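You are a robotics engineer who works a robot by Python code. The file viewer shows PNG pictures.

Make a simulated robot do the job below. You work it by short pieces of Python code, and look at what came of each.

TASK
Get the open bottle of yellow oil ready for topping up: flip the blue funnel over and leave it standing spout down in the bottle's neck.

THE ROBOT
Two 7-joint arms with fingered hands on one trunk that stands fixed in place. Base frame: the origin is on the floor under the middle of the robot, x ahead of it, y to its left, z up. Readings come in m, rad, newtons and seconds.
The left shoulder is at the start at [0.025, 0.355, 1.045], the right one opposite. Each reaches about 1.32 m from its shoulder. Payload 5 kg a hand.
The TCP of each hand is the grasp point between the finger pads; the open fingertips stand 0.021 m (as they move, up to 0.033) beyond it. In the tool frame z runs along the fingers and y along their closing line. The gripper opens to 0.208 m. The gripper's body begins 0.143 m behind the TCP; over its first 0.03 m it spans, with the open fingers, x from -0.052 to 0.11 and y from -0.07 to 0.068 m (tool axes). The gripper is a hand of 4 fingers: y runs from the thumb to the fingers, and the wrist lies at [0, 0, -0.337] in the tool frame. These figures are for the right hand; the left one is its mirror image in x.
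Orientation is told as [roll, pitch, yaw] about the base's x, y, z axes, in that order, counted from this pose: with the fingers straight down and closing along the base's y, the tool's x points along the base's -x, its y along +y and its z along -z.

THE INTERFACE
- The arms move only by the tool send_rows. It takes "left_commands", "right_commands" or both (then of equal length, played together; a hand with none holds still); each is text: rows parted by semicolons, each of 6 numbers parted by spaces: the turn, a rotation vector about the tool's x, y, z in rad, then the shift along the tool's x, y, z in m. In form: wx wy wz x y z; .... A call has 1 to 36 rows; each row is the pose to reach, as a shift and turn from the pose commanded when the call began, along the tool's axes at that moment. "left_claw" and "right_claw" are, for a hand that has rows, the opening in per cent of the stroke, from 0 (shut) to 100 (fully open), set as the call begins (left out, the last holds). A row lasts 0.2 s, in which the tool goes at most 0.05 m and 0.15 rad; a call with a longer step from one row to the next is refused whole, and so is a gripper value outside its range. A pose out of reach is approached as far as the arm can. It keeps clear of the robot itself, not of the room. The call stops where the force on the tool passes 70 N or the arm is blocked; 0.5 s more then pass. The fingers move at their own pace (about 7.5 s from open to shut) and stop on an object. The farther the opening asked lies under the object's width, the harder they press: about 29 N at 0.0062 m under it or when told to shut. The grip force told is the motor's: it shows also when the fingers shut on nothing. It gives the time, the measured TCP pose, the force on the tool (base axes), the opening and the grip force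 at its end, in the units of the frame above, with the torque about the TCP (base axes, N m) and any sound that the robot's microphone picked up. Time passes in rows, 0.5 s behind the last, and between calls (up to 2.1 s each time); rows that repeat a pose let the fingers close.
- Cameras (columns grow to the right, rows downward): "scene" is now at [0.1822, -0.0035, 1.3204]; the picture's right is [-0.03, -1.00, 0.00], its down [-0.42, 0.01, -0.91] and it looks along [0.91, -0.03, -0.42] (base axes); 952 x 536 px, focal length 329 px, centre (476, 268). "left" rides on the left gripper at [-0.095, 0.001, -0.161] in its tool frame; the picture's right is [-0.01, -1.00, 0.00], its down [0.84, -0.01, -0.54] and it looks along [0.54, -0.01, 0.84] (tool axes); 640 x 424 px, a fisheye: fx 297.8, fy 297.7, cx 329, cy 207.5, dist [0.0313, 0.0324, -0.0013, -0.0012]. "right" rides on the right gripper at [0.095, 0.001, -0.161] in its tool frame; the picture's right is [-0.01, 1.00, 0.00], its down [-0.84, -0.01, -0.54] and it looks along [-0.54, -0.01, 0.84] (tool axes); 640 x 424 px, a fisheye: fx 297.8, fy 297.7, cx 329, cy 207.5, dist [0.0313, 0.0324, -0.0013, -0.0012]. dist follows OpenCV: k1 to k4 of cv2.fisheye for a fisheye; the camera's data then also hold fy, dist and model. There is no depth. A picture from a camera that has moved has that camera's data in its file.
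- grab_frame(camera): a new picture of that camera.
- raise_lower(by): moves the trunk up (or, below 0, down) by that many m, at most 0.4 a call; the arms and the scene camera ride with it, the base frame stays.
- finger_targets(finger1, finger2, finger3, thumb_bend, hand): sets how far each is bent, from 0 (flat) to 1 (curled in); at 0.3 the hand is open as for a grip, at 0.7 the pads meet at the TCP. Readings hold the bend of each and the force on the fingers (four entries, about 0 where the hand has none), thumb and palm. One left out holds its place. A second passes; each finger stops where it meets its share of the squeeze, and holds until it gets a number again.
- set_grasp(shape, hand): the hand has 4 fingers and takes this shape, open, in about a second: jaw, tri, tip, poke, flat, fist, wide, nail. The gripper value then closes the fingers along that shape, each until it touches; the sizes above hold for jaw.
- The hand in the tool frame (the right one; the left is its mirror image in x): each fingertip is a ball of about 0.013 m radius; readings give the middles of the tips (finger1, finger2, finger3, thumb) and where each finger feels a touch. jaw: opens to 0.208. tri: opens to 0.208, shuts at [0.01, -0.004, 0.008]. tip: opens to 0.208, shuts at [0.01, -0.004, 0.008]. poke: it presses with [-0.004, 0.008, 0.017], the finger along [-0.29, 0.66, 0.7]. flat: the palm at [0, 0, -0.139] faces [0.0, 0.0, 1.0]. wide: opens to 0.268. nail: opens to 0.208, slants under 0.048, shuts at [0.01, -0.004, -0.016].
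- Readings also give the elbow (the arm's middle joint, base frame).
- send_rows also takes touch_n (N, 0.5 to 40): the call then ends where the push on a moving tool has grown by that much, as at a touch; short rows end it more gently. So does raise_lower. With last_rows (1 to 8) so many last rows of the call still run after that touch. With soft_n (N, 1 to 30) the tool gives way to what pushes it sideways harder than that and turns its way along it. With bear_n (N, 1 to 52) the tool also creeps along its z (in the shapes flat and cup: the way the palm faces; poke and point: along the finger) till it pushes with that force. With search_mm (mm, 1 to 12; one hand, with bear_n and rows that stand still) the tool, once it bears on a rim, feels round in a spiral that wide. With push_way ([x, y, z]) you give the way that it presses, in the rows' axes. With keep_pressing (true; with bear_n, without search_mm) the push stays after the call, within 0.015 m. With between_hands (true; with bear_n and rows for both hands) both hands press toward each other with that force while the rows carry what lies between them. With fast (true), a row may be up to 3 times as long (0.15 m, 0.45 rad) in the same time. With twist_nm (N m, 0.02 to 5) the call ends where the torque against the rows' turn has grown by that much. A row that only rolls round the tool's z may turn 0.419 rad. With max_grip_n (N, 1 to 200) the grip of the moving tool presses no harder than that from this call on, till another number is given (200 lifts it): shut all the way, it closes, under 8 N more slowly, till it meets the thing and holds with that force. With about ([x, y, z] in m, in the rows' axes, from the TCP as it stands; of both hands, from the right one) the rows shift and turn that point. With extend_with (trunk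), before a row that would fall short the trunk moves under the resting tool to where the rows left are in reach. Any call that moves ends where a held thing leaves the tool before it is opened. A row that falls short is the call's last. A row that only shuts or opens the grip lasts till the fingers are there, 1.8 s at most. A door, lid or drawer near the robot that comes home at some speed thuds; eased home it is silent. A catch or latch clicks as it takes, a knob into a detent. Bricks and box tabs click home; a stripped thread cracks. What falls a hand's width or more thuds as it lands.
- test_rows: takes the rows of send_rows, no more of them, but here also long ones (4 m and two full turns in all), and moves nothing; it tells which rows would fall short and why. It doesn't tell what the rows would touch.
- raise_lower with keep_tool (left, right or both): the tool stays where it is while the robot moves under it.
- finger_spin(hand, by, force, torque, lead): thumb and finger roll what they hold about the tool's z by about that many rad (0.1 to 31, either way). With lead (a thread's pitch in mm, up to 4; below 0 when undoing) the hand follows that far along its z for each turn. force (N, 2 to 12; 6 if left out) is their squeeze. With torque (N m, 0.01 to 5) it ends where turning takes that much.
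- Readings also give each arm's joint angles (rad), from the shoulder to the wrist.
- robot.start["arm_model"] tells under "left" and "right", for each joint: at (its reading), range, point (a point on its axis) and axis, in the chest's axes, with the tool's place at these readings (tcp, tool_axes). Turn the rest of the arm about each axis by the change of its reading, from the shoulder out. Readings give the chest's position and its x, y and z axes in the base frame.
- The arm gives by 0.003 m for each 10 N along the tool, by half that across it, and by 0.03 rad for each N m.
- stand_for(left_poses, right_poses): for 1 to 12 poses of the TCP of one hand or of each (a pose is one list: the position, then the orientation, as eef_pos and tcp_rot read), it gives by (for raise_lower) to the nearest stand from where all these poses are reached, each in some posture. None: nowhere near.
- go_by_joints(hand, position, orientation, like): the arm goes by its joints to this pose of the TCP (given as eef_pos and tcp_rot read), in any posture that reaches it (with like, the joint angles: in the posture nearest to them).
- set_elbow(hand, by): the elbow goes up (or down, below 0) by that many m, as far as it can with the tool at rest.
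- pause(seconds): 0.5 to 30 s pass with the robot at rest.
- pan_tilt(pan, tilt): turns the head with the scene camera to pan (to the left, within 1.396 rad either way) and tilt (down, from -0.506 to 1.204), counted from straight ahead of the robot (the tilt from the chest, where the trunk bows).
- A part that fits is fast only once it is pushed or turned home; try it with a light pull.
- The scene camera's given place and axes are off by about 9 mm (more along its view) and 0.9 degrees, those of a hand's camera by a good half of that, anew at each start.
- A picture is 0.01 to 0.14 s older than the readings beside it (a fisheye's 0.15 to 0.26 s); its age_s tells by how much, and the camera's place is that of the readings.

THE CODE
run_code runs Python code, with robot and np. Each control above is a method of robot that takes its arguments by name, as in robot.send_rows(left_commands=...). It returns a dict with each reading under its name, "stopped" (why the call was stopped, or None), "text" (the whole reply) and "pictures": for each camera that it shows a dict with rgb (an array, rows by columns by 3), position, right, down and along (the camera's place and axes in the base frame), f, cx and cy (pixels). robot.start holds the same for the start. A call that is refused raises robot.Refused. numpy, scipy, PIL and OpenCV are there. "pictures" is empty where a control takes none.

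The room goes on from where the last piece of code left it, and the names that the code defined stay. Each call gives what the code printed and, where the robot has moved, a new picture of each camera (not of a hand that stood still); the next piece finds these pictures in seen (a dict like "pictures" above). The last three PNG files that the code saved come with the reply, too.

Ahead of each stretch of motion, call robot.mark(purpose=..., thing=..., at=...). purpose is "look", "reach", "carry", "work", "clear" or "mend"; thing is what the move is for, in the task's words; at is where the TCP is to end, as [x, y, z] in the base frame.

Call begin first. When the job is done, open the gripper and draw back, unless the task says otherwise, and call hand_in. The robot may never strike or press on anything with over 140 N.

Request:
begin()

```text
The code runs in /workdir/runs/start0.
clock: 0.0
left_eef_pos: [0.5071, 0.2636, 1.4147]
left_tcp_rot: [-0.001, -0.002, 0.086]
left_wrist_force: [0.6, -0.6, 0.7]
left_ft_torque: [-0.01, -0.02, 0.01]
left_width: 0.208
left_grasp_force: 0.0
left_shape: jaw
left_bend: [0.3, 0.3, 0.3, 0.3]
left_finger forces: [0.0, 0.1, 0.0, 0.0, 0.1, 0.0]
left_fingertips: [[-0.0293, 0.1167, 0.0083], [0.0293, 0.1168, 0.008], [0.0279, -0.1173, 0.0081], [-0.0287, -0.1172, 0.008]]
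left_joint angles: [2.932, 0.311, -2.323, 1.164, -0.419, 2.011, -0.878]
left_elbow: [0.1601, 0.487, 1.5225]
right_eef_pos: [0.449, -0.1286, 1.3487]
right_tcp_rot: [0.001, 0.0, 0.084]
right_wrist_force: [0.0, 0.1, 0.6]
right_ft_torque: [-0.02, -0.02, -0.01]
right_width: 0.208
right_grasp_force: 0.1
right_shape: jaw
right_bend: [0.3, 0.3, 0.3, 0.3]
right_finger forces: [0.0, 0.0, 0.0, 0.0, 0.0, 0.0]
right_fingertips: [[0.0284, 0.1159, 0.0089], [-0.0284, 0.1155, 0.0091], [-0.0284, -0.1155, 0.0096], [0.0286, -0.1171, 0.0083]]
right_joint angles: [2.609, 0.375, -1.623, 1.388, -0.637, 2.007, 2.695]
right_elbow: [0.2807, -0.5088, 1.4609]
trunk travel left (down, up): [-0.423, 0.198]
chest position: [0.0051, -0.0002, 1.0459]
chest axes: [[0.9998, 0.0, -0.0187], [0.0, 1.0, 0.0], [0.0187, 0.0, 0.9998]]
head pan, tilt: [-0.033, 0.431]
at 0 s; pictures: scene, right, left
```

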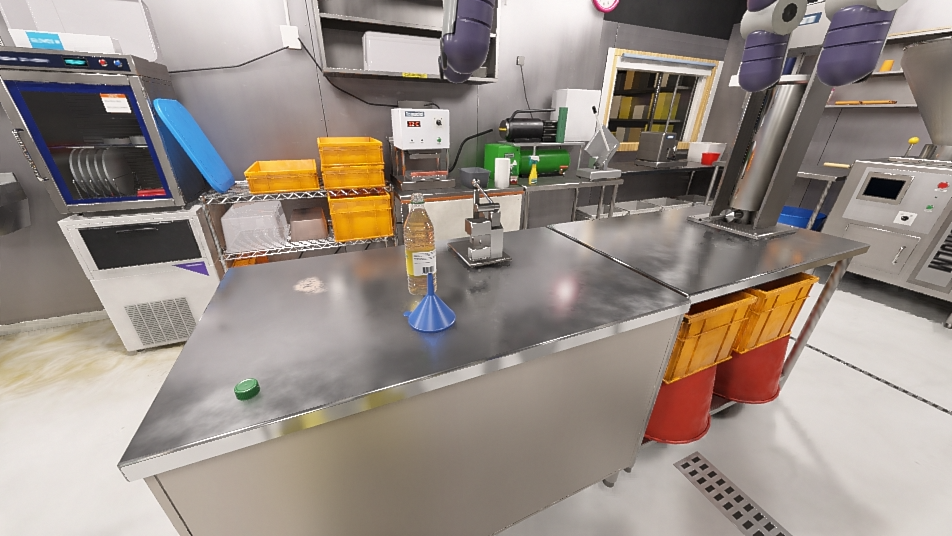

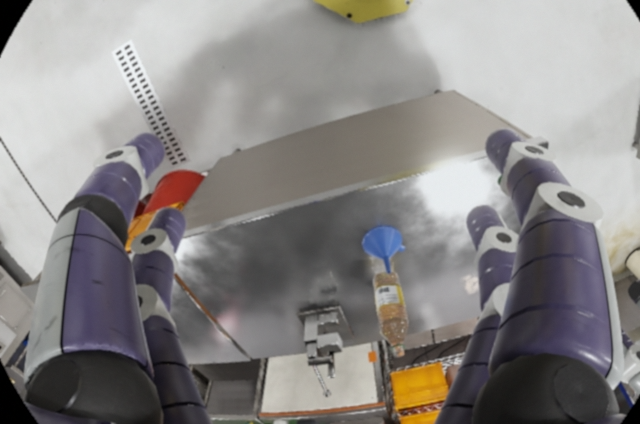

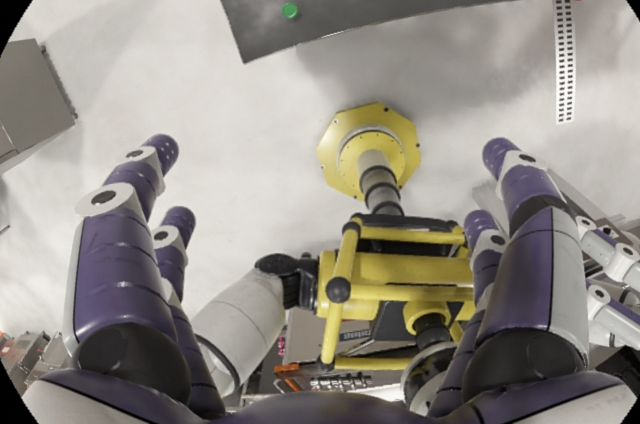

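```python
from PIL import Image
import cv2
S=robot.start
print(S.keys())
for k,v in S['pictures'].items():
    print(k,{a:b for a,b in v.items() if a!='rgb'})
print(S['arm_model'])
def crop(p,box,s,name):
    im=Image.fromarray(p['rgb'] if isinstance(p,dict) else p).crop(box)
    im=im.resize((im.width*s,im.height*s),Image.BICUBIC); im.save(name)
crop(S['pictures']['scene'],(370,180,490,350),7,'a.png')
crop(S['pictures']['right'],(330,210,440,370),7,'b.png')
```

```text
dict_keys(['stopped', 'text', 'clock', 'left_eef_pos', 'left_tcp_rot', 'left_wrist_force', 'left_ft_torque', 'left_width', 'left_grasp_force', 'left_shape', 'left_bend', 'left_finger forces', 'left_fingertips', 'left_joint angles', 'left_elbow', 'right_eef_pos', 'right_tcp_rot', 'right_wrist_force', 'right_ft_torque', 'right_width', 'right_grasp_force', 'right_shape', 'right_bend', 'right_finger forces', 'right_fingertips', 'right_joint angles', 'right_elbow', 'trunk travel left (down, up)', 'chest position', 'chest axes', 'head pan, tilt', 'pictures', 'arm_model'])
scene {'position': array([ 0.1822, -0.0035,  1.3204]), 'right': array([-0.0331, -0.9995,  0.    ]), 'down': array([-0.4177,  0.0138, -0.9085]), 'along': array([ 0.908 , -0.03  , -0.4179]), 'f': 329.2, 'cx': 476.0, 'cy': 268.0, 'age_s': 0.056}
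right {'position': array([ 0.356 , -0.1353,  1.5099]), 'right': array([-6.940e-02,  9.976e-01,  1.000e-04]), 'down': array([0.8398, 0.0584, 0.5397]), 'along': array([ 0.5384,  0.0374, -0.8418]), 'f': 297.8, 'cx': 329.0, 'cy': 207.5, 'fy': 297.7, 'dist': array([ 0.0313,  0.0324, -0.0013, -0.0012]), 'model': 'fisheye', 'age_s': 0.187}
left {'position': array([0.6009, 0.2722, 1.5739]), 'right': array([ 0.0993, -0.9951,  0.0013]), 'down': array([-0.8391, -0.0831,  0.5376]), 'along': array([-0.5349, -0.0544, -0.8431]), 'f': 297.8, 'cx': 329.0, 'cy': 207.5, 'fy': 297.7, 'dist': array([ 0.0313,  0.0324, -0.0013, -0.0012]), 'model': 'fisheye', 'age_s': 0.232}
{'left': {'at': [2.93285, 0.31119, -2.32321, 1.16379, -0.41923, 2.00992, -0.8779], 'range': [[-1.15192, 2.96706], [-0.40143, 2.56563], [-2.56563, 2.56563], [0.03491, 2.51327], [-2.86234, 2.86234], [-2.00713, 2.00713], [-3.00197, 3.00197]], 'point': [[0.02, 0.2686, 0.0], [0.02, 0.3553, 0.0], [0.0502, 0.4021, 0.1424], [0.1471, 0.4855, 0.4775], [0.2539, 0.4283, 0.5743], [0.4889, 0.263, 0.7148], [0.4899, 0.2629, 0.6598]], 'axis': [[0.0, -1.0, 0.0], [-0.9783, 0.0, 0.2073], [-0.1973, -0.3061, -0.9313], [0.6709, 0.6506, -0.356], [-0.7346, 0.517, -0.4394], [0.5713, 0.8207, 0.0106], [-0.0191, 0.0003, 0.9998]], 'slides': [False, False, False, False, False, False, False], 'tcp': [0.4953, 0.2628, 0.3777], 'tool_axes': [[-0.9962, -0.0846, -0.019], [-0.0846, 0.9964, -0.002], [0.0191, -0.0003, -0.9998]]}, 'right': {'at': [2.60997, 0.37594, -1.62403, 1.38719, -0.63774, 2.00765, 2.69409], 'range': [[-1.15192, 2.96706], [-0.40143, 2.56563], [-2.56563, 2.56563], [0.03491, 2.51327], [-2.86234, 2.86234], [-2.00713, 2.00713], [-3.00197, 3.00197]], 'point': [[0.02, -0.2686, 0.0], [0.02, -0.3553, 0.0], [0.0921, -0.4114, 0.1226], [0.269, -0.5078, 0.4193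], [0.3319, -0.4002, 0.5115], [0.4323, -0.1295, 0.6492], [0.4334, -0.1294, 0.5942]], 'axis': [[0.0, -1.0, 0.0], [0.862, 0.0, -0.507], [0.4716, -0.3671, 0.8018], [-0.8508, 0.0495, 0.5231], [0.3139, 0.8463, 0.4305], [-0.9345, 0.3556, -0.0176], [0.0194, 0.0014, -0.9998]], 'slides': [False, False, False, False, False, False, False], 'tcp': [0.4388, -0.129, 0.3121], 'tool_axes': [[-0.9963, -0.0838, -0.0195], [-0.0838, 0.9965, -0.0002], [0.0194, 0.0014, -0.9998]]}}
at 0 s; pictures: a.png, b.png
```

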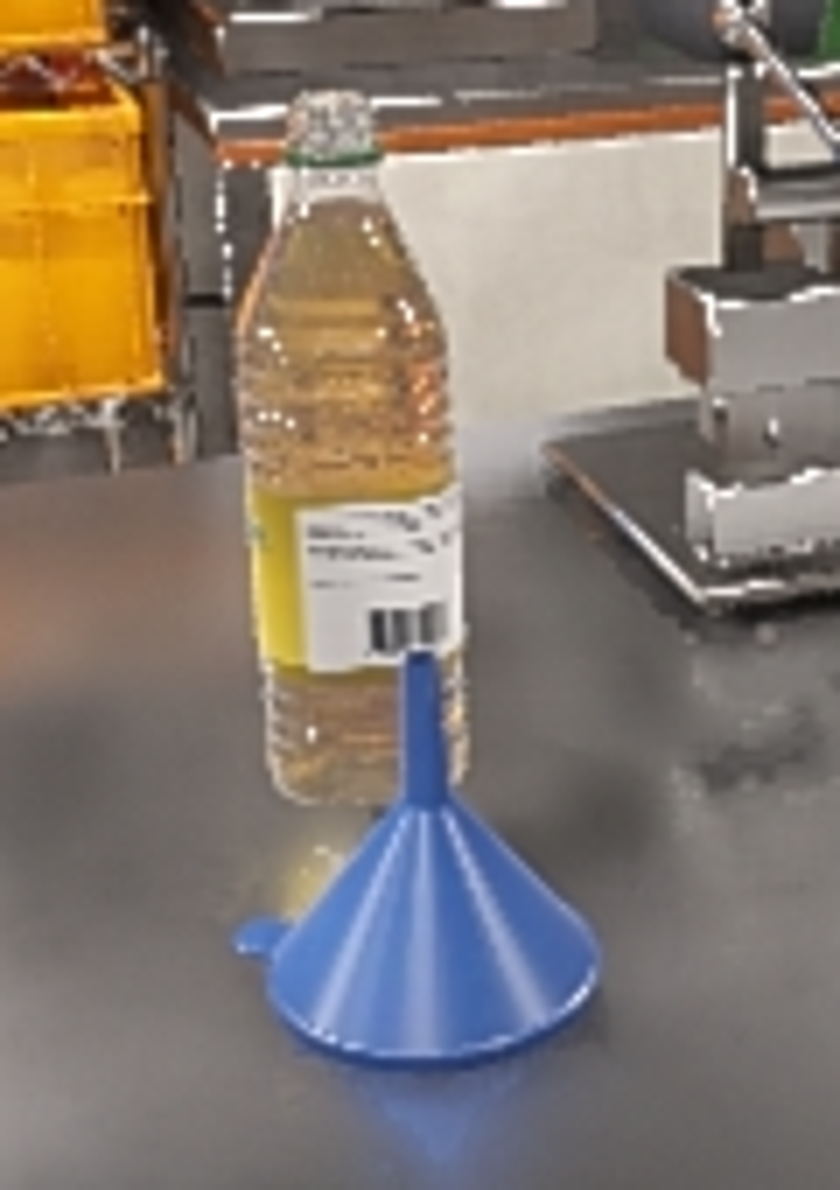

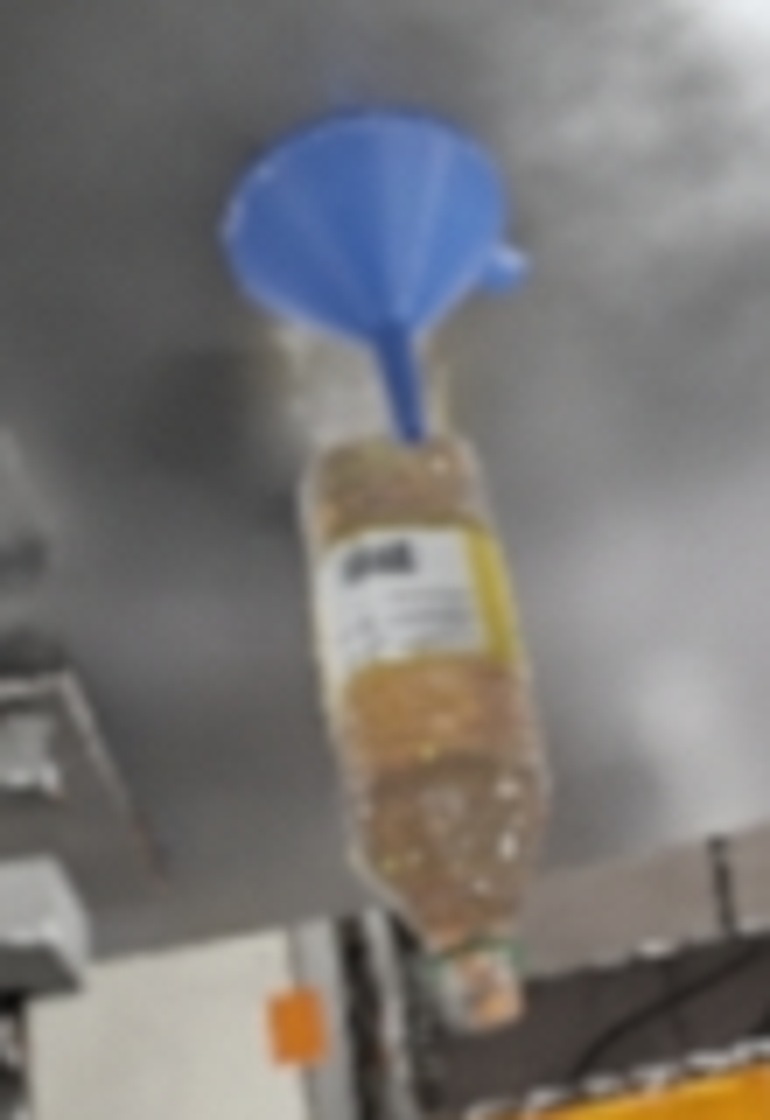

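```python
from scipy.spatial.transform import Rotation as Rot
from scipy.optimize import least_squares
np.set_printoptions(precision=4,suppress=True)
def camR(p):
    M=np.array([p['right'],p['down'],p['along']]).T
    U,_,Vt=np.linalg.svd(M); return U@Vt
def ray(p,u,v):
    if p.get('model')=='fisheye':
        x=(u-p['cx'])/p['f']; y=(v-p['cy'])/p['fy']; td=np.hypot(x,y); t=td; k=p['dist']
        for i in range(30):
            t=td/(1+k[0]*t**2+k[1]*t**4+k[2]*t**6+k[3]*t**8)
        d=np.array([np.sin(t)*x/td,np.sin(t)*y/td,np.cos(t)])
    else:
        d=np.array([(u-p['cx'])/p['f'],(v-p['cy'])/p['f'],1]); d/=np.linalg.norm(d)
    return np.array(p['position']),camR(p)@d
def proj(p,P):
    P=np.atleast_2d(P); c=(P-p['position'])@camR(p)
    if p.get('model')=='fisheye':
        r=np.hypot(c[:,0],c[:,1]); t=np.arctan2(r,c[:,2]); k=p['dist']
        td=t*(1+k[0]*t**2+k[1]*t**4+k[2]*t**6+k[3]*t**8)
        return np.c_[p['cx']+p['f']*td*c[:,0]/r,p['cy']+p['fy']*td*c[:,1]/r]
    return np.c_[p['cx']+p['f']*c[:,0]/c[:,2],p['cy']+p['f']*c[:,1]/c[:,2]]
def tri(*rs):
    A=np.zeros((3,3));b=np.zeros(3)
    for o,d in rs:
        M=np.eye(3)-np.outer(d,d);A+=M;b+=M@o
    P=np.linalg.solve(A,b)
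    return P,[np.linalg.norm(np.cross(P-o,d)) for o,d in rs]
def atz(r,z):
    o,d=r; return o+d*(z-o[2])/d[2]
sc=S['pictures']['scene'];rc=S['pictures']['right'];lc=S['pictures']['left']
a=lambda X,Y:ray(sc,370+X/7,180+Y/7)
b=lambda X,Y:ray(rc,330+X/7,210+Y/7)
print('tip',tri(a(420,655),b(412,438)))
print('spout base',tri(a(428,800),b(394,330)))
print('tab',tri(a(255,938),b(505,268)))
print('rim c',tri(a(435,975),b(365,225)))
print('mouth',tri(a(330,100),b(484,1010)))
print('ring',tri(a(333,155),b(476,965)))
print('cap',tri(ray(sc,247,386),ray(lc,290,10)))
print('corner',tri(ray(sc,118,465),ray(lc,245,63)))
```

```text
tip (array([0.8925, 0.0701, 0.9743]), [np.float64(0.013971947726789329), np.float64(0.013971947726789216)])
spout base (array([0.8861, 0.0699, 0.9215]), [np.float64(0.013874213335473314), np.float64(0.01387421333547341)])
tab (array([0.9154, 0.1387, 0.8469]), [np.float64(0.016155353298274878), np.float64(0.01615535329827487)])
rim c (array([0.9002, 0.0729, 0.8399]), [np.float64(0.014195050966808695), np.float64(0.01419505096680877)])
mouth (array([1.0405, 0.1074, 1.1307]), [np.float64(0.01487257872997058), np.float64(0.014872578729970496)])
ring (array([1.0423, 0.108 , 1.1098]), [np.float64(0.014905520789860871), np.float64(0.01490552078986094)])
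cap (array([0.6422, 0.3711, 0.8908]), [np.float64(0.01517816040605497), np.float64(0.015178160406054686)])
corner (array([0.5146, 0.4723, 0.8739]), [np.float64(0.019761599739760296), np.float64(0.019761599739760157)])
at 0 s; pictures: none, as the robot has not moved
```

```python
R0=np.diag([-1.,1,-1])
def toolR(rpy): return Rot.from_euler('xyz',rpy).as_matrix()@R0
def rpy_of(R): return Rot.from_matrix(R@R0.T).as_euler('xyz')
def pose(r,h): return np.array(r[h+'_eef_pos']),toolR(r[h+'_tcp_rot'])
def tipsW(r,h):
    p,R=pose(r,h); return p+np.array(r[h+'_fingertips'])@R.T
def sphere_outline(p,C,rad,n=60):
    v=C-p['position'];D=np.linalg.norm(v);v/=D
    e1=np.cross(v,[0.3,0.2,1]);e1/=np.linalg.norm(e1);e2=np.cross(v,e1)
    t=np.linspace(0,2*np.pi,n);s=rad/D
    return proj(p,p['position']+D*(np.sqrt(1-s*s)*v+s*(np.outer(np.cos(t),e1)+np.outer(np.sin(t),e2))))
def show(p,box,s,name,curves=(),pts=(),grid=0):
    im=np.array(Image.fromarray(p['rgb']).crop(box).resize(((box[2]-box[0])*s,(box[3]-box[1])*s),Image.BICUBIC))
    for c in curves:
        q=((np.array(c)-box[:2])*s*16).astype(np.int32); cv2.polylines(im,[q],False,(255,0,0),1,cv2.LINE_AA,4)
    for c in pts:
        q=((np.array(c)-box[:2])*s).astype(int); cv2.drawMarker(im,(int(q[0]),int(q[1])),(0,255,0),cv2.MARKER_CROSS,12,1)
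    if name: Image.fromarray(im).save(name)
    return im
T=np.r_[tipsW(S,'left'),tipsW(S,'right')]
show(sc,(400,0,952,150),3,'a.png',[sphere_outline(sc,t,0.013) for t in T])
show(rc,(0,0,640,424),2,'b.png',[sphere_outline(rc,t,0.013) for t in T])
show(lc,(0,0,640,424),2,'c.png',[sphere_outline(lc,t,0.013) for t in T],proj(lc,np.array([[0,0,0],[0,0,0.1],[0,0,.5]])))
```

```text
at 0 s; pictures: a.png, b.png, c.png
```

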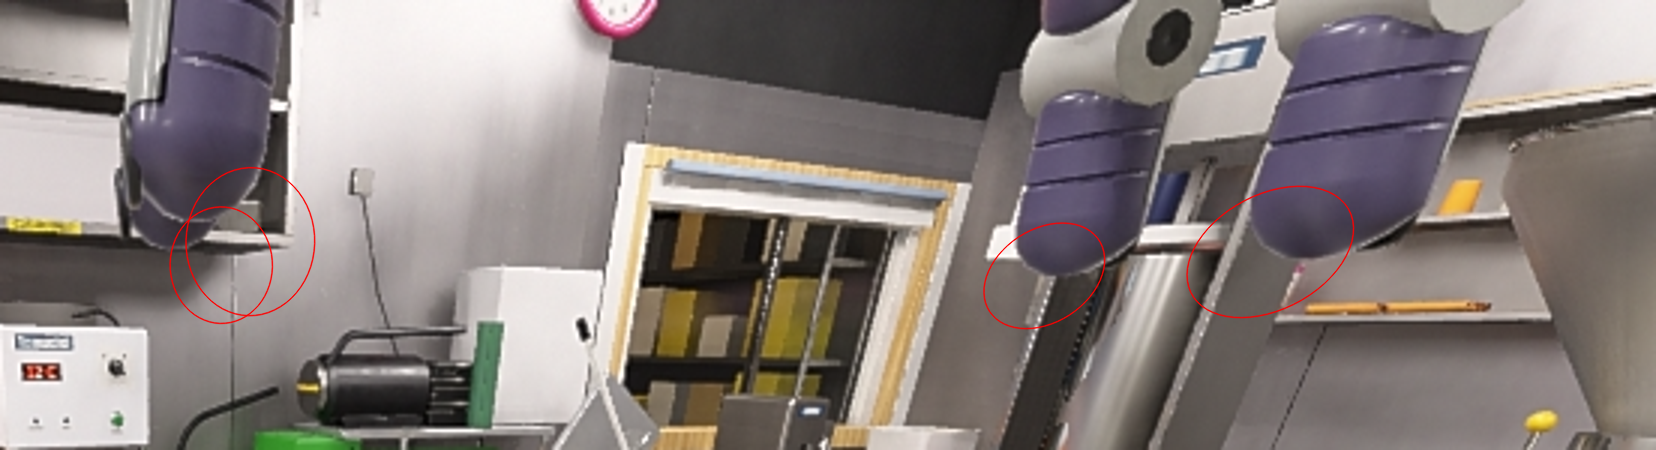

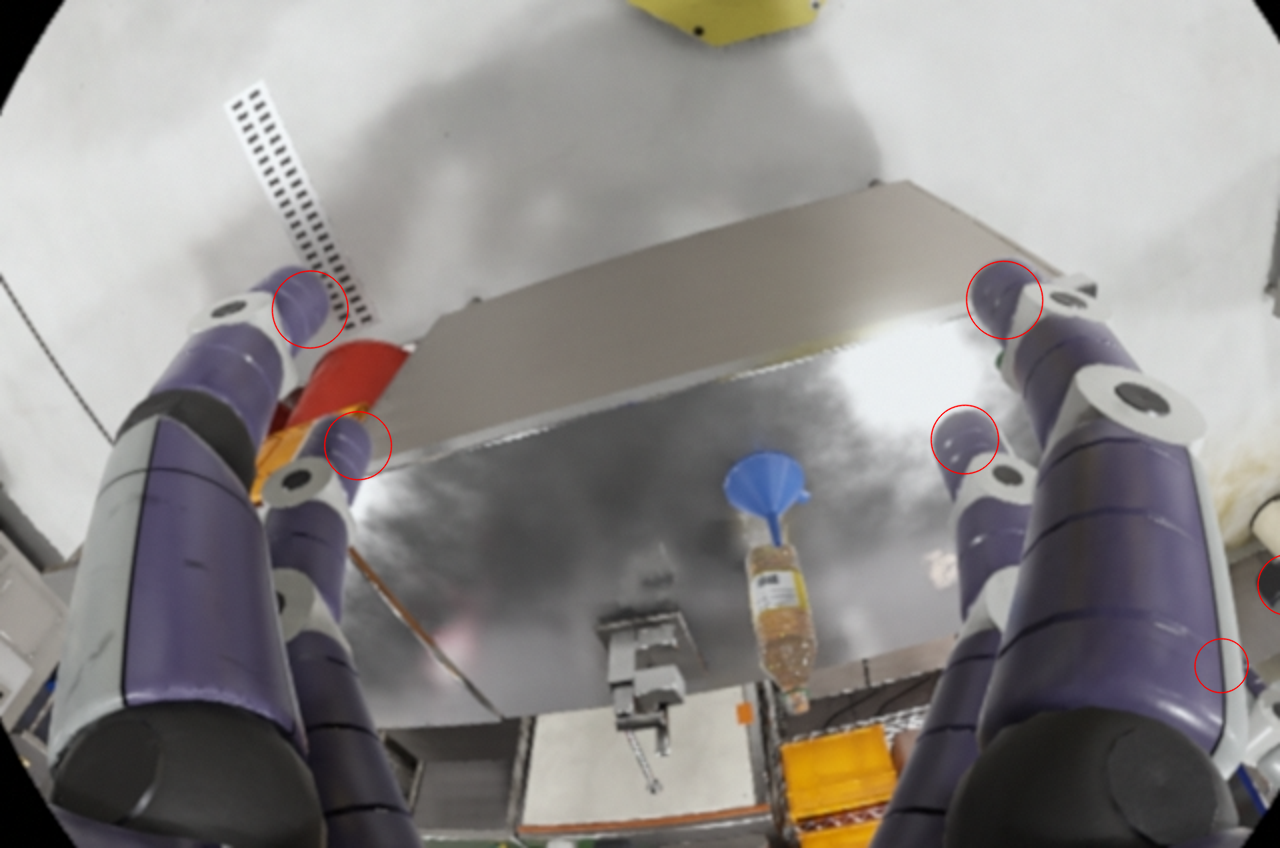

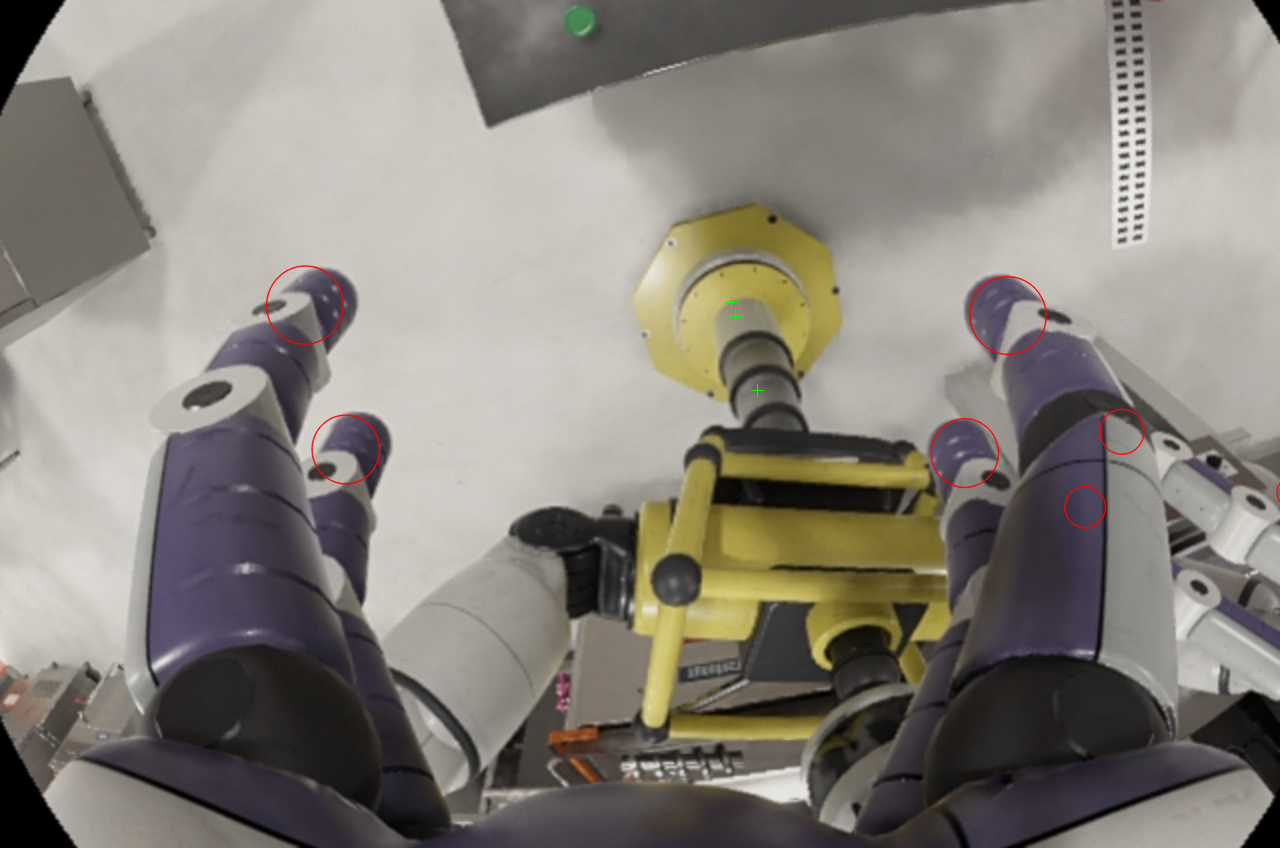

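```python
def corr(p,x):
    # x: shift (cam axes), rotvec (cam axes)
    R=camR(p); q=dict(p); q['position']=np.array(p['position'])+R@x[:3]
    R2=R@Rot.from_rotvec(x[3:6]).as_matrix(); q['right'],q['down'],q['along']=R2.T
    return q
nomR=np.array([[0.029,0.117,0.008],[-0.029,0.117,0.008],[-0.029,-0.117,0.008],[0.029,-0.117,0.008]])
nomL=nomR*[-1,1,1]
pR,RR=pose(S,'right');pL,RL=pose(S,'left')
TR=pR+(0.5*nomR+0.5*np.array(S['right_fingertips']))@RR.T;TL=pL+(0.5*nomL+0.5*np.array(S['left_fingertips']))@RL.T
known=[('s',TR,[(465.7,46.7),(457.3,61.7),(760.7,72.7),(847.7,62.7)],3),
('r',TR,np.array([(1008,299),(968,441),(338,448),(296,304)])/2,2.5),
('l',TL,np.array([(318,306),(357,446),(961,452),(1002,314)])/2,2.5)]
A=lambda X,Y:(370+X/7,180+Y/7);B=lambda X,Y:(330+X/7,210+Y/7)
feat={'tip':{'s':A(420,655),'r':B(412,438)},'tab':{'s':A(255,938),'r':B(505,268)},'mouth':{'s':A(330,100),'r':B(484,1005)},
'cap':{'s':(247,386),'l':(290,10)},'corner':{'s':(118,465),'l':(245,63)},'orange':{'s':(517.5,199),'r':(372.3,356.7)},
'dr1':{'s':(673.5,465),'r':(112,52)},'dr2':{'s':(697,451.5),'r':(130.5,40.5)}}
cams={'s':sc,'r':rc,'l':lc}
def res(x,ret=False):
    c={k:corr(cams[k],x[6*i:6*i+6]) for i,k in enumerate('srl')}
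    r=[x[:6]/[.007,.007,.015,.012,.012,.012],x[6:12]/[.004,.004,.008,.007,.007,.007],x[12:18]/[.004,.004,.008,.007,.007,.007]]
    for k,P,uv,s in known: r.append(((proj(c[k],P)-uv)/s).ravel())
    out={}
    for n,o in feat.items():
        P,_=tri(*[ray(c[k],*uv) for k,uv in o.items()]); out[n]=(P,_)
        for k,uv in o.items(): r.append((proj(c[k],P)[0]-uv)/0.8)
        if n[:2]=='dr': r.append([P[2]/0.02])
    r.append([(out['corner'][0][2]-out['tab'][0][2])/0.005,(out['cap'][0][2]-0.013-out['tab'][0][2])/0.005])
    if ret: return out,c
    return np.concatenate(r)
f=least_squares(res,np.zeros(18),x_scale=0.01);print(f.x.reshape(3,6),f.cost)
out,c0=res(f.x,True);x0=f.x.copy()
for k,v in out.items():print(k,v[0],np.round(v[1][0],4))
zt=out['tab'][0][2]
for uv in [(118,465),(690,302),(545,228),(228,269),(467,268),(511,261),(448,245),(247,390)]: print(uv,atz(ray(c0['s'],*uv),zt))
print('rim',atz(ray(c0['s'],*A(268,985)),zt),atz(ray(c0['s'],*A(603,965)),zt))
```

```text
[[ 0.0806  0.1253 -0.1436  0.0084 -0.0999 -0.3424]
 [-0.0182 -0.0069  0.0389 -0.0373  0.0926  0.1283]
 [ 0.0049 -0.0056 -0.0066 -0.036  -0.0317 -0.0652]] 7470.939864618496
tip [1.4828 0.2881 0.4747] 0.0374
tab [1.4626 0.3874 0.2597] 0.0954
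mouth [2.1072 0.5268 0.6521] 0.0786
cap [0.6317 0.5132 0.3532] 0.018
corner [0.3939 0.7101 0.2005] 0.0052
orange [ 1.1261 -0.0127  1.0716] 0.0593
dr1 [ 0.3885 -0.4518  0.8861] 0.0308
dr2 [ 0.3671 -0.4147  0.9384] 0.0014
(118, 465) [0.3741 0.6614 0.2597]
(690, 302) [ 2.923  -1.7826  0.2597]
(545, 228) [ 3.7896 -0.4199  0.2597]
(228, 269) [1.2098 1.1766 0.2597]
(467, 268) [2.0942 0.1444 0.2597]
(511, 261) [ 2.4852 -0.1424  0.2597]
(448, 245) [2.3803 0.3715 0.2597]
(247, 390) [0.6741 0.5796 0.2597]
rim [1.3051 0.268  0.2597] [1.4668 0.0587 0.2597]
at 0 s; pictures: none, as the robot has not moved
```

```python
feat['dr1']={'l':(573,123),'r':(112,52)};feat['dr2']={'l':(556.5,124),'r':(130.5,40.5)}
f=least_squares(res,np.zeros(18),x_scale=0.01,loss='soft_l1');print(f.x.reshape(3,6),f.cost);print(np.round(f.fun,1))
out,c0=res(f.x,True);x0=f.x.copy()
for k,v in out.items():print(k,v[0],np.round(v[1][0],4))
zt=out['tab'][0][2]
for uv in [(118,465),(690,302),(545,228),(228,269),(467,268),(511,261),(448,245),(247,390)]: print(uv,atz(ray(c0['s'],*uv),zt))
print('rim',atz(ray(c0['s'],*A(268,985)),zt),atz(ray(c0['s'],*A(603,965)),zt))
```

```text
[[ 0.0096  0.0025  0.0243 -0.0075  0.0094 -0.0193]
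 [ 0.001  -0.0004  0.0052 -0.0017  0.0045 -0.0006]
 [ 0.0017  0.0004 -0.0056 -0.002  -0.0136 -0.0024]] 133.6881554852188
[  1.4   0.4   1.6  -0.6   0.8  -1.6   0.3  -0.1   0.7  -0.2   0.6  -0.1
   0.4   0.1  -0.7  -0.3  -1.9  -0.3   0.3  -0.4   0.6  -0.2   0.3   0.6
  -0.    0.3   0.3  -0.4  -0.    0.1   1.2  -0.1  -0.    0.5  -0.   -0.1
  -0.   -0.2   0.   -0.1   0.2   0.2   0.5   0.3   0.5   0.2   0.6   0.3
   0.5   0.2   0.9   0.5   0.9   0.4  -1.1   0.4   0.6  -0.4   0.7  -0.2
  -0.2   0.2 -25.9 -36.7 -28.1 -36.2   0.2  -0.1   0.1  -0.2   1.6  -0.5
   0.3  -0.4   0.6  -0.7  -0.6   0.4]
tip [0.8901 0.0616 0.9699] 0.0011
tab [0.9105 0.1272 0.8459] 0.0013
mouth [1.0473 0.1024 1.1173] 0.002
cap [0.656  0.37   0.8609] 0.0013
corner [0.5259 0.4765 0.8428] 0.0006
orange [ 0.7691 -0.0693  1.2239] 0.0598
dr1 [ 0.4041 -1.2795  0.0324] 0.001
dr2 [ 0.3593 -1.1858 -0.0143] 0.0029
(118, 465) [0.5234 0.4737 0.8459]
(690, 302) [ 0.9717 -0.6456  0.8459]
(545, 228) [ 1.6168 -0.3834  0.8459]
(228, 269) [1.17   0.7294 0.8459]
(467, 268) [ 1.1867 -0.0268  0.8459]
(511, 261) [ 1.2459 -0.1805  0.8459]
(448, 245) [1.3949 0.0447 0.8459]
(247, 390) [0.6621 0.376  0.8459]
rim [0.8817 0.1193 0.8459] [0.894  0.0028 0.8459]
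at 0 s; pictures: none, as the robot has not moved
```

```python
feat.pop('orange')
f=least_squares(res,x0,x_scale=0.01,loss='soft_l1');print(f.x.reshape(3,6),f.cost)
out,c0=res(f.x,True);x0=f.x.copy()
for k,v in out.items():print(k,v[0],np.round(v[1][0],4))
def handR(yaw,down,roll=0):
    # left hand, z toward yaw, tilted down; roll 0: camera (-x) on top
    yaw,down,roll=np.radians([yaw,down,roll])
    z=np.array([np.cos(yaw)*np.cos(down),np.sin(yaw)*np.cos(down),-np.sin(down)])
    y=np.array([-np.sin(yaw),np.cos(yaw),0]);x=np.cross(y,z)
    return np.c_[x,y,z]@Rot.from_rotvec([0,0,roll]).as_matrix()
def rows(p0,R0_,poses):
    o=[]
    for p,R in poses:
        w=Rot.from_matrix(R0_.T@R).as_rotvec();d=R0_.T@(p-p0)
        o.append(' '.join('%.5f'%v for v in np.r_[w,d]))
    return '; '.join(o)
def steps(p0,R0_,poses):
    P=[(p0,R0_)]+list(poses)
    return max(np.linalg.norm(P[i+1][0]-P[i][0]) for i in range(len(poses))),max(Rot.from_matrix(P[i][1].T@P[i+1][1]).magnitude() for i in range(len(poses)))
def ease(n,k=3):
    v=np.minimum(np.minimum(np.arange(1,n+1),np.arange(n,0,-1)),k).astype(float); return np.cumsum(v)/v.sum()
def slerp(Ra,Rb,s): return Ra@Rot.from_rotvec(s*Rot.from_matrix(Ra.T@Rb).as_rotvec()).as_matrix()
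def bez(P,s):
    P=[np.array(p,float) for p in P]
    while len(P)>1: P=[P[i]*(1-s)+P[i+1]*s for i in range(len(P)-1)]
    return P[0]
Rg=handR(-22,10);pg=np.array([0.889,0.061,0.915])
pre=pg-0.14*Rg[:,2]+[0,0,0.04]
print(pre)
test=[(pre,Rg),(pg,Rg),(pg+[-0.03,0.01,0.1],Rg)]
for sg in (1,-1):
    t2=test+[(np.array([0.86,0.08,1.05+0.04*i]),handR(-22-3*i,10-5*i,sg*45*i)) for i in range(1,5)]+[(np.array([1.047,0.102,1.19]),handR(-35,-10,180)),(np.array([1.047,0.102,1.145]),handR(-35,-10,180))]
    r=robot.test_rows(left_commands=rows(pL,RL,t2));print(sg,r)
```

```text
[[ 0.0079  0.0009  0.0254 -0.0099  0.0147 -0.0114]
 [ 0.0022 -0.0003  0.0053 -0.0018  0.0024 -0.0041]
 [ 0.0011  0.0007 -0.0057 -0.0005 -0.0111 -0.0013]] 8.504079211381054
tip [0.8856 0.0594 0.9733] 0.0001
tab [0.9052 0.1242 0.851 ] 0.0008
mouth [1.0376 0.0983 1.1209] 0.0002
cap [0.6568 0.3678 0.8656] 0.0016
corner [0.5276 0.4732 0.8498] 0.0006
dr1 [ 0.4068 -1.2869  0.0324] 0.001
dr2 [ 0.3617 -1.1938 -0.0157] 0.0029
[0.7612 0.1126 0.9793]
1 {'stopped': None, 'text': 'left hand would fall short: row 1, 2, 3, 7 (row 1: joint 5 at its end (1 is at the shoulder); short by 0.02 m and 0.052 rad; another posture of the arm reaches the last pose; with extend_with the robot looks for a place from which the rows are in reach)\nleft fingertips at the last pose, as now bent (base frame): [[0.99, -0.002, 1.116], [0.981, 0.003, 1.173], [1.116, 0.195, 1.173], [1.124, 0.189, 1.116]]', 'left hand would fall short': 'row 1, 2, 3, 7 (row 1: joint 5 at its end (1 is at the shoulder); short by 0.02 m and 0.052 rad; another posture of the arm reaches the last pose; with extend_with the robot looks for a place from which the rows are in reach)', 'left fingertips at the last pose, as now bent (base frame)': [[0.99, -0.002, 1.116],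 [0.981, 0.003, 1.173], [1.116, 0.195, 1.173], [1.124, 0.189, 1.116]], 'pictures': {}}
-1 {'stopped': None, 'text': 'left hand would fall short: row 1, 2, 3 (row 1: joint 5 at its end (1 is at the shoulder); short by 0.02 m and 0.052 rad; another posture of the arm reaches the last pose; with extend_with the robot looks for a place from which the rows are in reach)\nleft fingertips at the last pose, as now bent (base frame): [[0.99, -0.002, 1.116], [0.981, 0.003, 1.173], [1.116, 0.195, 1.173], [1.124, 0.189, 1.116]]', 'left hand would fall short': 'row 1, 2, 3 (row 1: joint 5 at its end (1 is at the shoulder); short by 0.02 m and 0.052 rad; another posture of the arm reaches the last pose; with extend_with the robot looks for a place from which the rows are in reach)', 'left fingertips at the last pose, as now bent (base frame)': [[0.99, -0.002, 1.116], [0.981, 0.003, 1.173], [1.116, 0.195, 1.173], [1.124, 0.189, 1.116]], 'pictures': {}}
at 0 s; pictures: scene
```

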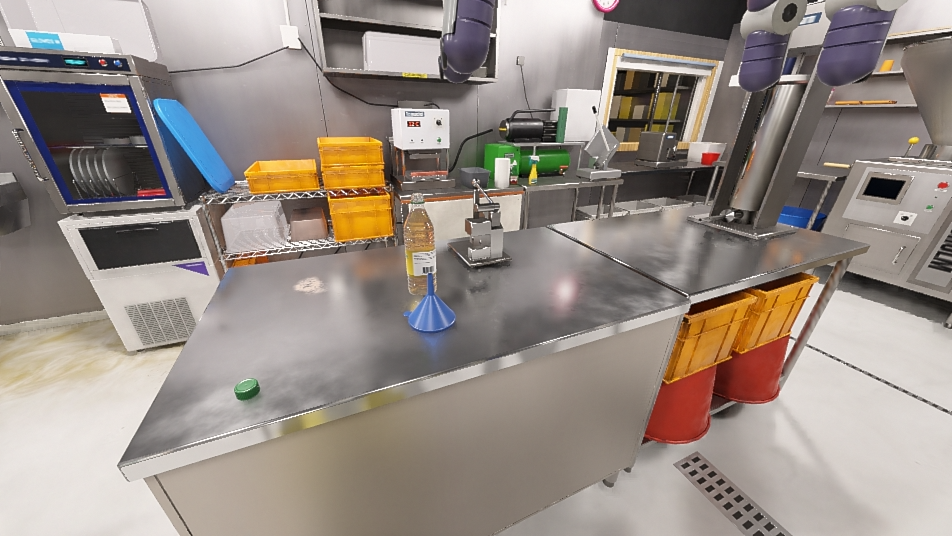

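```python
AM=S['arm_model']
def fk(h,q,st=S):
    m=AM[h];R=np.eye(3);t=np.zeros(3);pts=[]
    for i in range(7):
        a=np.array(m['axis'][i]);a=a/np.linalg.norm(a);p=np.array(m['point'][i])
        pts.append(R@p+t)
        Ri=Rot.from_rotvec(a*(q[i]-m['at'][i])).as_matrix()
        t=R@(p-Ri@p)+t;R=R@Ri
    C=np.array(st['chest axes']).T;cp=np.array(st['chest position'])
    return cp+C@(R@np.array(m['tcp'])+t),C@R@np.array(m['tool_axes']).T,cp+np.array(pts)@C.T
qL=np.array(S['left_joint angles']);print(fk('left',qL))
def ik(h,p,R,q0,w=0.003,st=S):
    lo,hi=np.array(AM[h]['range']).T
    def r(q):
        a,b,_=fk(h,q,st);return np.r_[a-p,0.3*Rot.from_matrix(b@R.T).as_rotvec(),w*(q-q0)]
    f=least_squares(r,np.clip(q0,lo+1e-4,hi-1e-4),bounds=(lo,hi));return f.x,np.linalg.norm(f.fun[:6])
pg=np.array([0.886,0.060,0.92]);pre=pg-0.14*Rg[:,2]+[0,0,0.04]
q=qL.copy()
for s in np.linspace(0,1,16)[1:]:
    q,e=ik('left',pL+(pre-pL)*s,slerp(RL,Rg,s),q);print(round(s,2),np.round(q,2),round(e,4),np.round(fk('left',q)[2][3],2))
rng=np.random.default_rng(0);lo,hi=np.array(AM['left']['range']).T
for i in range(25):
    q,e=ik('left',pg,Rg,rng.uniform(lo,hi),0.0003)
    if e<1e-3: print(np.round(q,2),np.round(fk('left',q)[2][3],2))
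```

```text
(array([0.5073, 0.2626, 1.4138]), array([[-0.9964, -0.0841, -0.0015],
       [-0.0841,  0.9964,  0.0004],
       [ 0.0015,  0.0005, -1.    ]]), array([[0.0251, 0.2684, 1.0455],
       [0.0251, 0.3551, 1.0455],
       [0.0581, 0.4019, 1.1873],
       [0.1615, 0.4852, 1.5205],
       [0.2702, 0.4279, 1.6151],
       [0.5078, 0.2625, 1.7509],
       [0.5077, 0.2625, 1.6959]]))
0.07 [ 2.96  0.36 -2.31  1.29 -0.46  1.86 -0.87] 0.0 [0.15 0.51 1.52]
0.13 [ 2.97  0.41 -2.27  1.42 -0.53  1.72 -0.84] 0.0 [0.14 0.53 1.51]
0.2 [ 2.97  0.46 -2.24  1.54 -0.61  1.59 -0.8 ] 0.0 [0.14 0.56 1.5 ]
0.27 [ 2.97  0.51 -2.23  1.65 -0.69  1.45 -0.76] 0.0 [0.14 0.58 1.49]
0.33 [ 2.97  0.54 -2.22  1.77 -0.78  1.32 -0.71] 0.0 [0.13 0.59 1.48]
0.4 [ 2.97  0.57 -2.24  1.87 -0.87  1.18 -0.66] 0.0 [0.13 0.61 1.48]
0.47 [ 2.97  0.59 -2.26  1.98 -0.99  1.04 -0.59] 0.0 [0.13 0.61 1.47]
0.53 [ 2.97  0.59 -2.3   2.08 -1.14  0.89 -0.49] 0.0 [0.13 0.62 1.47]
0.6 [ 2.96  0.58 -2.35  2.16 -1.34  0.76 -0.34] 0.0 [0.14 0.61 1.47]
0.67 [ 2.92  0.57 -2.38  2.24 -1.63  0.68 -0.11] 0.0 [0.16 0.61 1.47]
0.73 [ 2.81  0.6  -2.35  2.31 -1.98  0.72  0.13] 0.0 [0.2  0.62 1.44]
0.8 [ 2.67  0.63 -2.31  2.35 -2.29  0.81  0.3 ] 0.0 [0.25 0.63 1.41]
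0.87 [ 2.52  0.65 -2.28  2.38 -2.56  0.91  0.41] 0.0 [0.3  0.64 1.37]
0.93 [ 2.38  0.65 -2.28  2.39 -2.81  1.    0.48] 0.0 [0.34 0.64 1.33]
1.0 [ 1.13  0.75 -1.04  2.36 -2.86  1.23 -0.49] 0.0105 [0.39 0.68 0.89]
[ 1.69  0.64 -1.83  2.03  0.05 -0.98 -3.  ] [0.46 0.63 1.08]
[ 0.61  0.14 -0.48  2.03  0.11 -1.1   1.88] [0.34 0.41 0.64]
[ 0.49 -0.2  -0.23  2.03  0.09 -1.14  1.45] [0.28 0.25 0.62]
[ 0.45 -0.4  -0.09  2.03  0.07 -1.15  1.21] [0.25 0.15 0.64]
[ 1.42  0.66 -1.51  2.03  0.08 -0.99  3.  ] [0.45 0.64 0.97]
[ 1.31  0.65 -1.38  2.03  0.09 -1.    2.89] [0.44 0.63 0.93]
at 0 s; pictures: none, as the robot has not moved
```

```python
for yaw in (-28,-32,-36,-42):
  for dn in (8,14):
    Rg=handR(yaw,dn);pre=pg-0.14*Rg[:,2]+[0,0,0.04]
    test=[(pre,Rg),(pg,Rg),(pg+[-0.02,0.0,0.1],Rg)]
    for sg in (1,-1):
        t2=test+[(np.array([0.86,0.08,1.05+0.04*i]),handR(yaw-2*i,dn-dn/2*i,sg*45*i)) for i in range(1,5)]+[(np.array([1.04,0.10,1.19]),handR(yaw-8,-dn,180)),(np.array([1.04,0.10,1.145]),handR(yaw-8,-dn,180)),(np.array([1.04,0.10,1.145])-0.15*handR(yaw-8,-dn,180)[:,2],handR(yaw-8,-dn,180))]
        r=robot.test_rows(left_commands=rows(pL,RL,t2));print(yaw,dn,sg,r['text'].split('\n')[0][:170])
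```

```text
-28 8 1 left hand would fall short: row 7 (row 7: joint 5, 7 at its end (1 is at the shoulder); short by 0.038 m and 5.445 rad; another posture of the arm reaches the last pose; 
-28 8 -1 every row is in reach
-28 14 1 left hand would fall short: row 7 (row 7: joint 5, 7 at its end (1 is at the shoulder); short by 0.04 m and 5.55 rad; another posture of the arm reaches the last pose; wi
-28 14 -1 every row is in reach
-32 8 1 every row is in reach
-32 8 -1 every row is in reach
-32 14 1 left hand would fall short: row 7 (row 7: joint 5, 7 at its end (1 is at the shoulder); short by 0.038 m and 5.428 rad; another posture of the arm reaches the last pose; 
-32 14 -1 every row is in reach
-36 8 1 every row is in reach
-36 8 -1 every row is in reach
-36 14 1 every row is in reach
-36 14 -1 every row is in reach
-42 8 1 every row is in reach
-42 8 -1 every row is in reach
-42 14 1 every row is in reach
-42 14 -1 every row is in reach
at 0 s; pictures: scene
```

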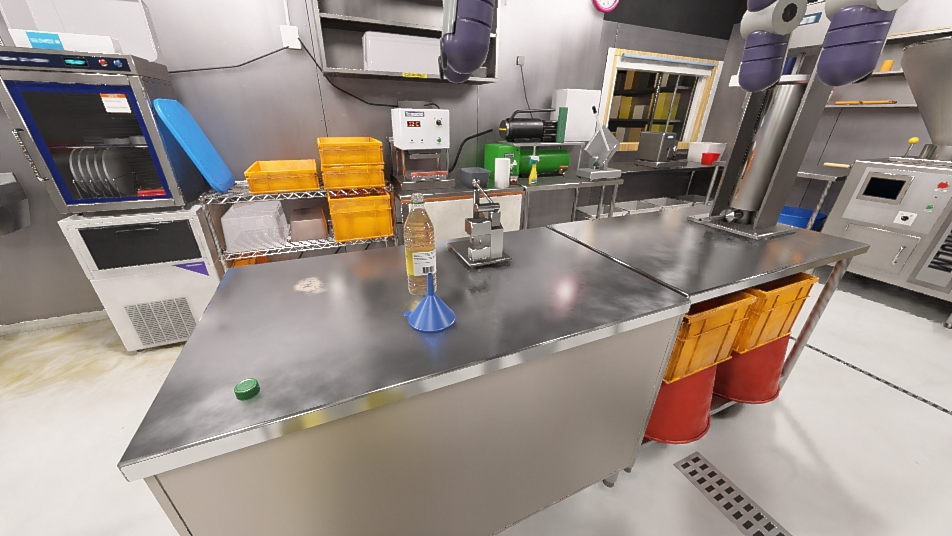

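```python
Rg=handR(-33,12)
mid=np.array([0.745,0.152,1.10])
path=[(bez([pL,[0.66,0.21,1.33],mid],s),slerp(RL,Rg,s)) for s in ease(14,3)]
print(steps(pL,RL,path))
rest=[(pg-0.06*Rg[:,2]+[0,0,0.01],Rg),(pg,Rg),(pg+[0,0,0.1],Rg)]+[(np.array([0.88,0.06,1.05+0.04*i]),handR(-33-2*i,12-6*i,-45*i)) for i in range(1,5)]+[(np.array([1.04,0.10,1.19]),handR(-41,-12,180))]
t=robot.test_rows(left_commands=rows(pL,RL,path+rest));print(t['text'])
log=[]
if 'every row is in reach' in t['text']:
    robot.mark(purpose='reach',thing='blue funnel',at=[0.886,0.060,0.92])
    r=robot.set_grasp(shape='tip',hand='left');print(r['text'])
    r=robot.send_rows(left_commands=rows(pL,RL,path),left_claw=55);print(r['text']);log.append(r)
    cmd=path[-1]
```

```text
(np.float64(0.039761630570501034), 0.12402520075870023)
every row is in reach
left fingertips at the last pose, as now bent (base frame): [[0.973, 0.001, 1.162], [0.964, 0.009, 1.219], [1.118, 0.186, 1.218], [1.127, 0.178, 1.162]]
clock: 0.9
left_eef_pos: [0.5071, 0.2636, 1.4147]
left_tcp_rot: [-0.001, -0.002, 0.086]
left_wrist_force: [-0.4, 0.3, -0.2]
left_ft_torque: [-0.01, -0.01, 0.01]
left_width: 0.208
left_grasp_force: 0.0
left_shape: tip
left_bend: [0.3, 0.3, 0.3, 0.3]
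left_finger forces: [0.0, 0.0, 0.0, 0.0, 0.0, 0.0]
left_fingertips: [[-0.0293, 0.1167, 0.0083], [0.0293, 0.1168, 0.008], [0.0279, -0.1173, 0.0081], [-0.0287, -0.1172, 0.008]]
left_joint angles: [2.932, 0.311, -2.323, 1.164, -0.419, 2.011, -0.878]
left_elbow: [0.1607, 0.4862, 1.5185]
right_eef_pos: [0.449, -0.1286, 1.3487]
right_tcp_rot: [0.001, 0.0, 0.084]
right_wrist_force: [-0.9, -0.3, -0.2]
right_ft_torque: [-0.02, -0.01, 0.02]
right_width: 0.208
right_grasp_force: 0.1
right_shape: jaw
right_bend: [0.3, 0.3, 0.3, 0.3]
right_finger forces: [0.0, 0.0, 0.0, 0.0, 0.0, 0.0]
right_fingertips: [[0.0284, 0.1159, 0.0089], [-0.0284, 0.1155, 0.0091], [-0.0284, -0.1155, 0.0096], [0.0286, -0.1171, 0.0083]]
right_joint angles: [2.609, 0.375, -1.625, 1.388, -0.637, 2.007, 2.695]
right_elbow: [0.2807, -0.5088, 1.4609]
trunk travel left (down, up): [-0.423, 0.198]
chest position: [0.0051, -0.0002, 1.0459]
chest axes: [[0.9998, 0.0, -0.0187], [0.0, 1.0, 0.0], [0.0187, 0.0, 0.9998]]
head pan, tilt: [-0.033, 0.431]
clock: 4.3
left_eef_pos: [0.7441, 0.1529, 1.0988]
left_tcp_rot: [0.003, -1.357, -0.579]
left_wrist_force: [0.1, 0.3, 0.2]
left_ft_torque: [-0.02, 0.03, 0.02]
left_width: 0.1139
left_grasp_force: 0.0
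left_shape: tip
left_bend: [0.48, 0.48, 0.48, 0.48]
left_finger forces: [0.0, 0.1, 0.0, 0.0, 0.0, 0.0]
left_fingertips: [[-0.0284, 0.0694, 0.0078], [0.0296, 0.0694, 0.0076], [0.0295, -0.0702, 0.0089], [-0.0285, -0.0695, 0.0092]]
left_joint angles: [2.147, 1.005, -1.894, 2.321, -2.581, 0.684, -0.136]
left_elbow: [0.2878, 0.767, 1.1946]
right_eef_pos: [0.4489, -0.1286, 1.3489]
right_tcp_rot: [0.001, -0.002, 0.084]
right_wrist_force: [-0.2, -0.1, -0.2]
right_ft_torque: [0.02, 0.0, 0.0]
right_width: 0.208
right_grasp_force: 0.1
right_shape: jaw
right_bend: [0.3, 0.3, 0.3, 0.3]
right_finger forces: [0.1, 0.0, 0.0, 0.1, 0.1, 0.0]
right_fingertips: [[0.0284, 0.1159, 0.0089], [-0.0284, 0.1155, 0.0091], [-0.0284, -0.1155, 0.0096], [0.0286, -0.1171, 0.0083]]
right_joint angles: [2.609, 0.377, -1.625, 1.389, -0.639, 2.005, 2.695]
right_elbow: [0.2808, -0.5063, 1.4603]
left joints allow a turn about the tool's z of: [3.316, -4.712]
trunk travel left (down, up): [-0.423, 0.198]
chest position: [0.0049, -0.0004, 1.0458]
chest axes: [[0.9998, 0.0, -0.0185], [0.0, 1.0, 0.0], [0.0185, 0.0, 0.9998]]
head pan, tilt: [-0.033, 0.431]
at 4 s; pictures: scene, left
```

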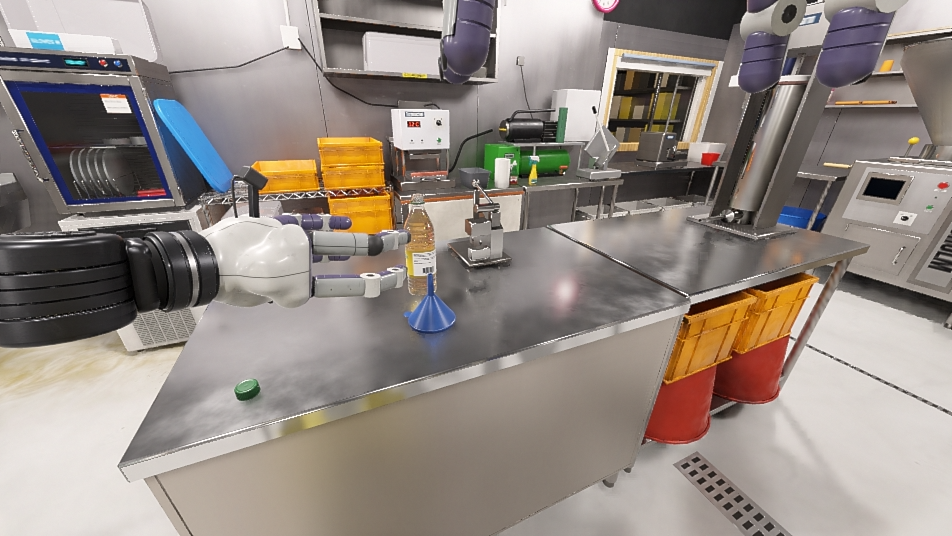

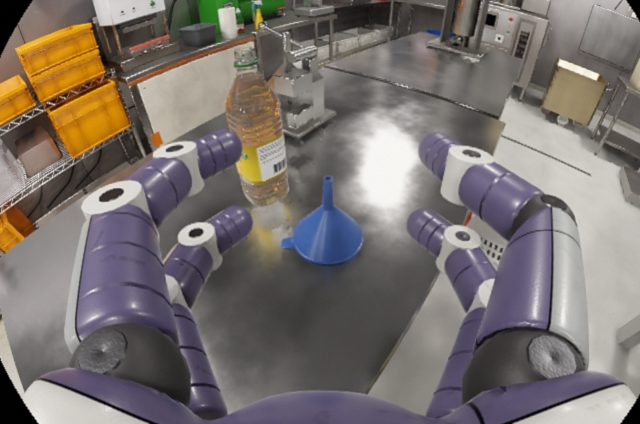

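```python
def avg(cam,n=5):
    ps=[robot.grab_frame(camera=cam) for i in range(n)]
    p=dict(ps[-1]['pictures'][cam]);p['rgb']=np.mean([q['pictures'][cam]['rgb'].astype(float) for q in ps],0).round().astype(np.uint8)
    return p,ps
l1,g=avg('left');s1,_=avg('scene');r1,_=avg('right')
print(g[0]['text']);print({a:b for a,b in l1.items() if a!='rgb'});print({a:b for a,b in s1.items() if a!='rgb'});print({a:b for a,b in r1.items() if a!='rgb'})
st1=log[-1]
T1=tipsW(st1,'left')
cl=corr(l1,x0[12:]);cs=corr(s1,x0[:6])
P=[out[k][0] for k in('tip','tab','mouth')]
show(cl,(190,30,470,280),5,'a.png',[sphere_outline(cl,t,0.013) for t in T1],proj(cl,P))
show(cs,(310,180,470,340),7,'b.png',[sphere_outline(cs,t,0.013) for t in T1],proj(cs,P))
cr=corr(r1,x0[6:12]);show(cr,(300,130,520,370),5,'c.png',[sphere_outline(cr,t,0.013) for t in T1],proj(cr,P));
```

```text
taken
{'position': array([0.629 , 0.2278, 1.2246]), 'right': array([-0.5427, -0.8398,  0.0127]), 'down': array([-0.5974,  0.3753, -0.7088]), 'along': array([ 0.5905, -0.3922, -0.7053]), 'f': 297.8, 'cx': 329.0, 'cy': 207.5, 'fy': 297.7, 'dist': array([ 0.0313,  0.0324, -0.0013, -0.0012]), 'model': 'fisheye', 'age_s': 0.214}
{'position': array([ 0.1821, -0.0035,  1.3212]), 'right': array([-0.0331, -0.9995,  0.    ]), 'down': array([-0.4176,  0.0139, -0.9085]), 'along': array([ 0.908 , -0.03  , -0.4178]), 'f': 329.2, 'cx': 476.0, 'cy': 268.0, 'age_s': 0.038}
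{'position': array([ 0.3559, -0.1353,  1.5099]), 'right': array([-0.0695,  0.9976,  0.0001]), 'down': array([0.8394, 0.0585, 0.5403]), 'along': array([ 0.5391,  0.0376, -0.8414]), 'f': 297.8, 'cx': 329.0, 'cy': 207.5, 'fy': 297.7, 'dist': array([ 0.0313,  0.0324, -0.0013, -0.0012]), 'model': 'fisheye', 'age_s': 0.203}
at 4 s; pictures: a.png, b.png, c.png
```

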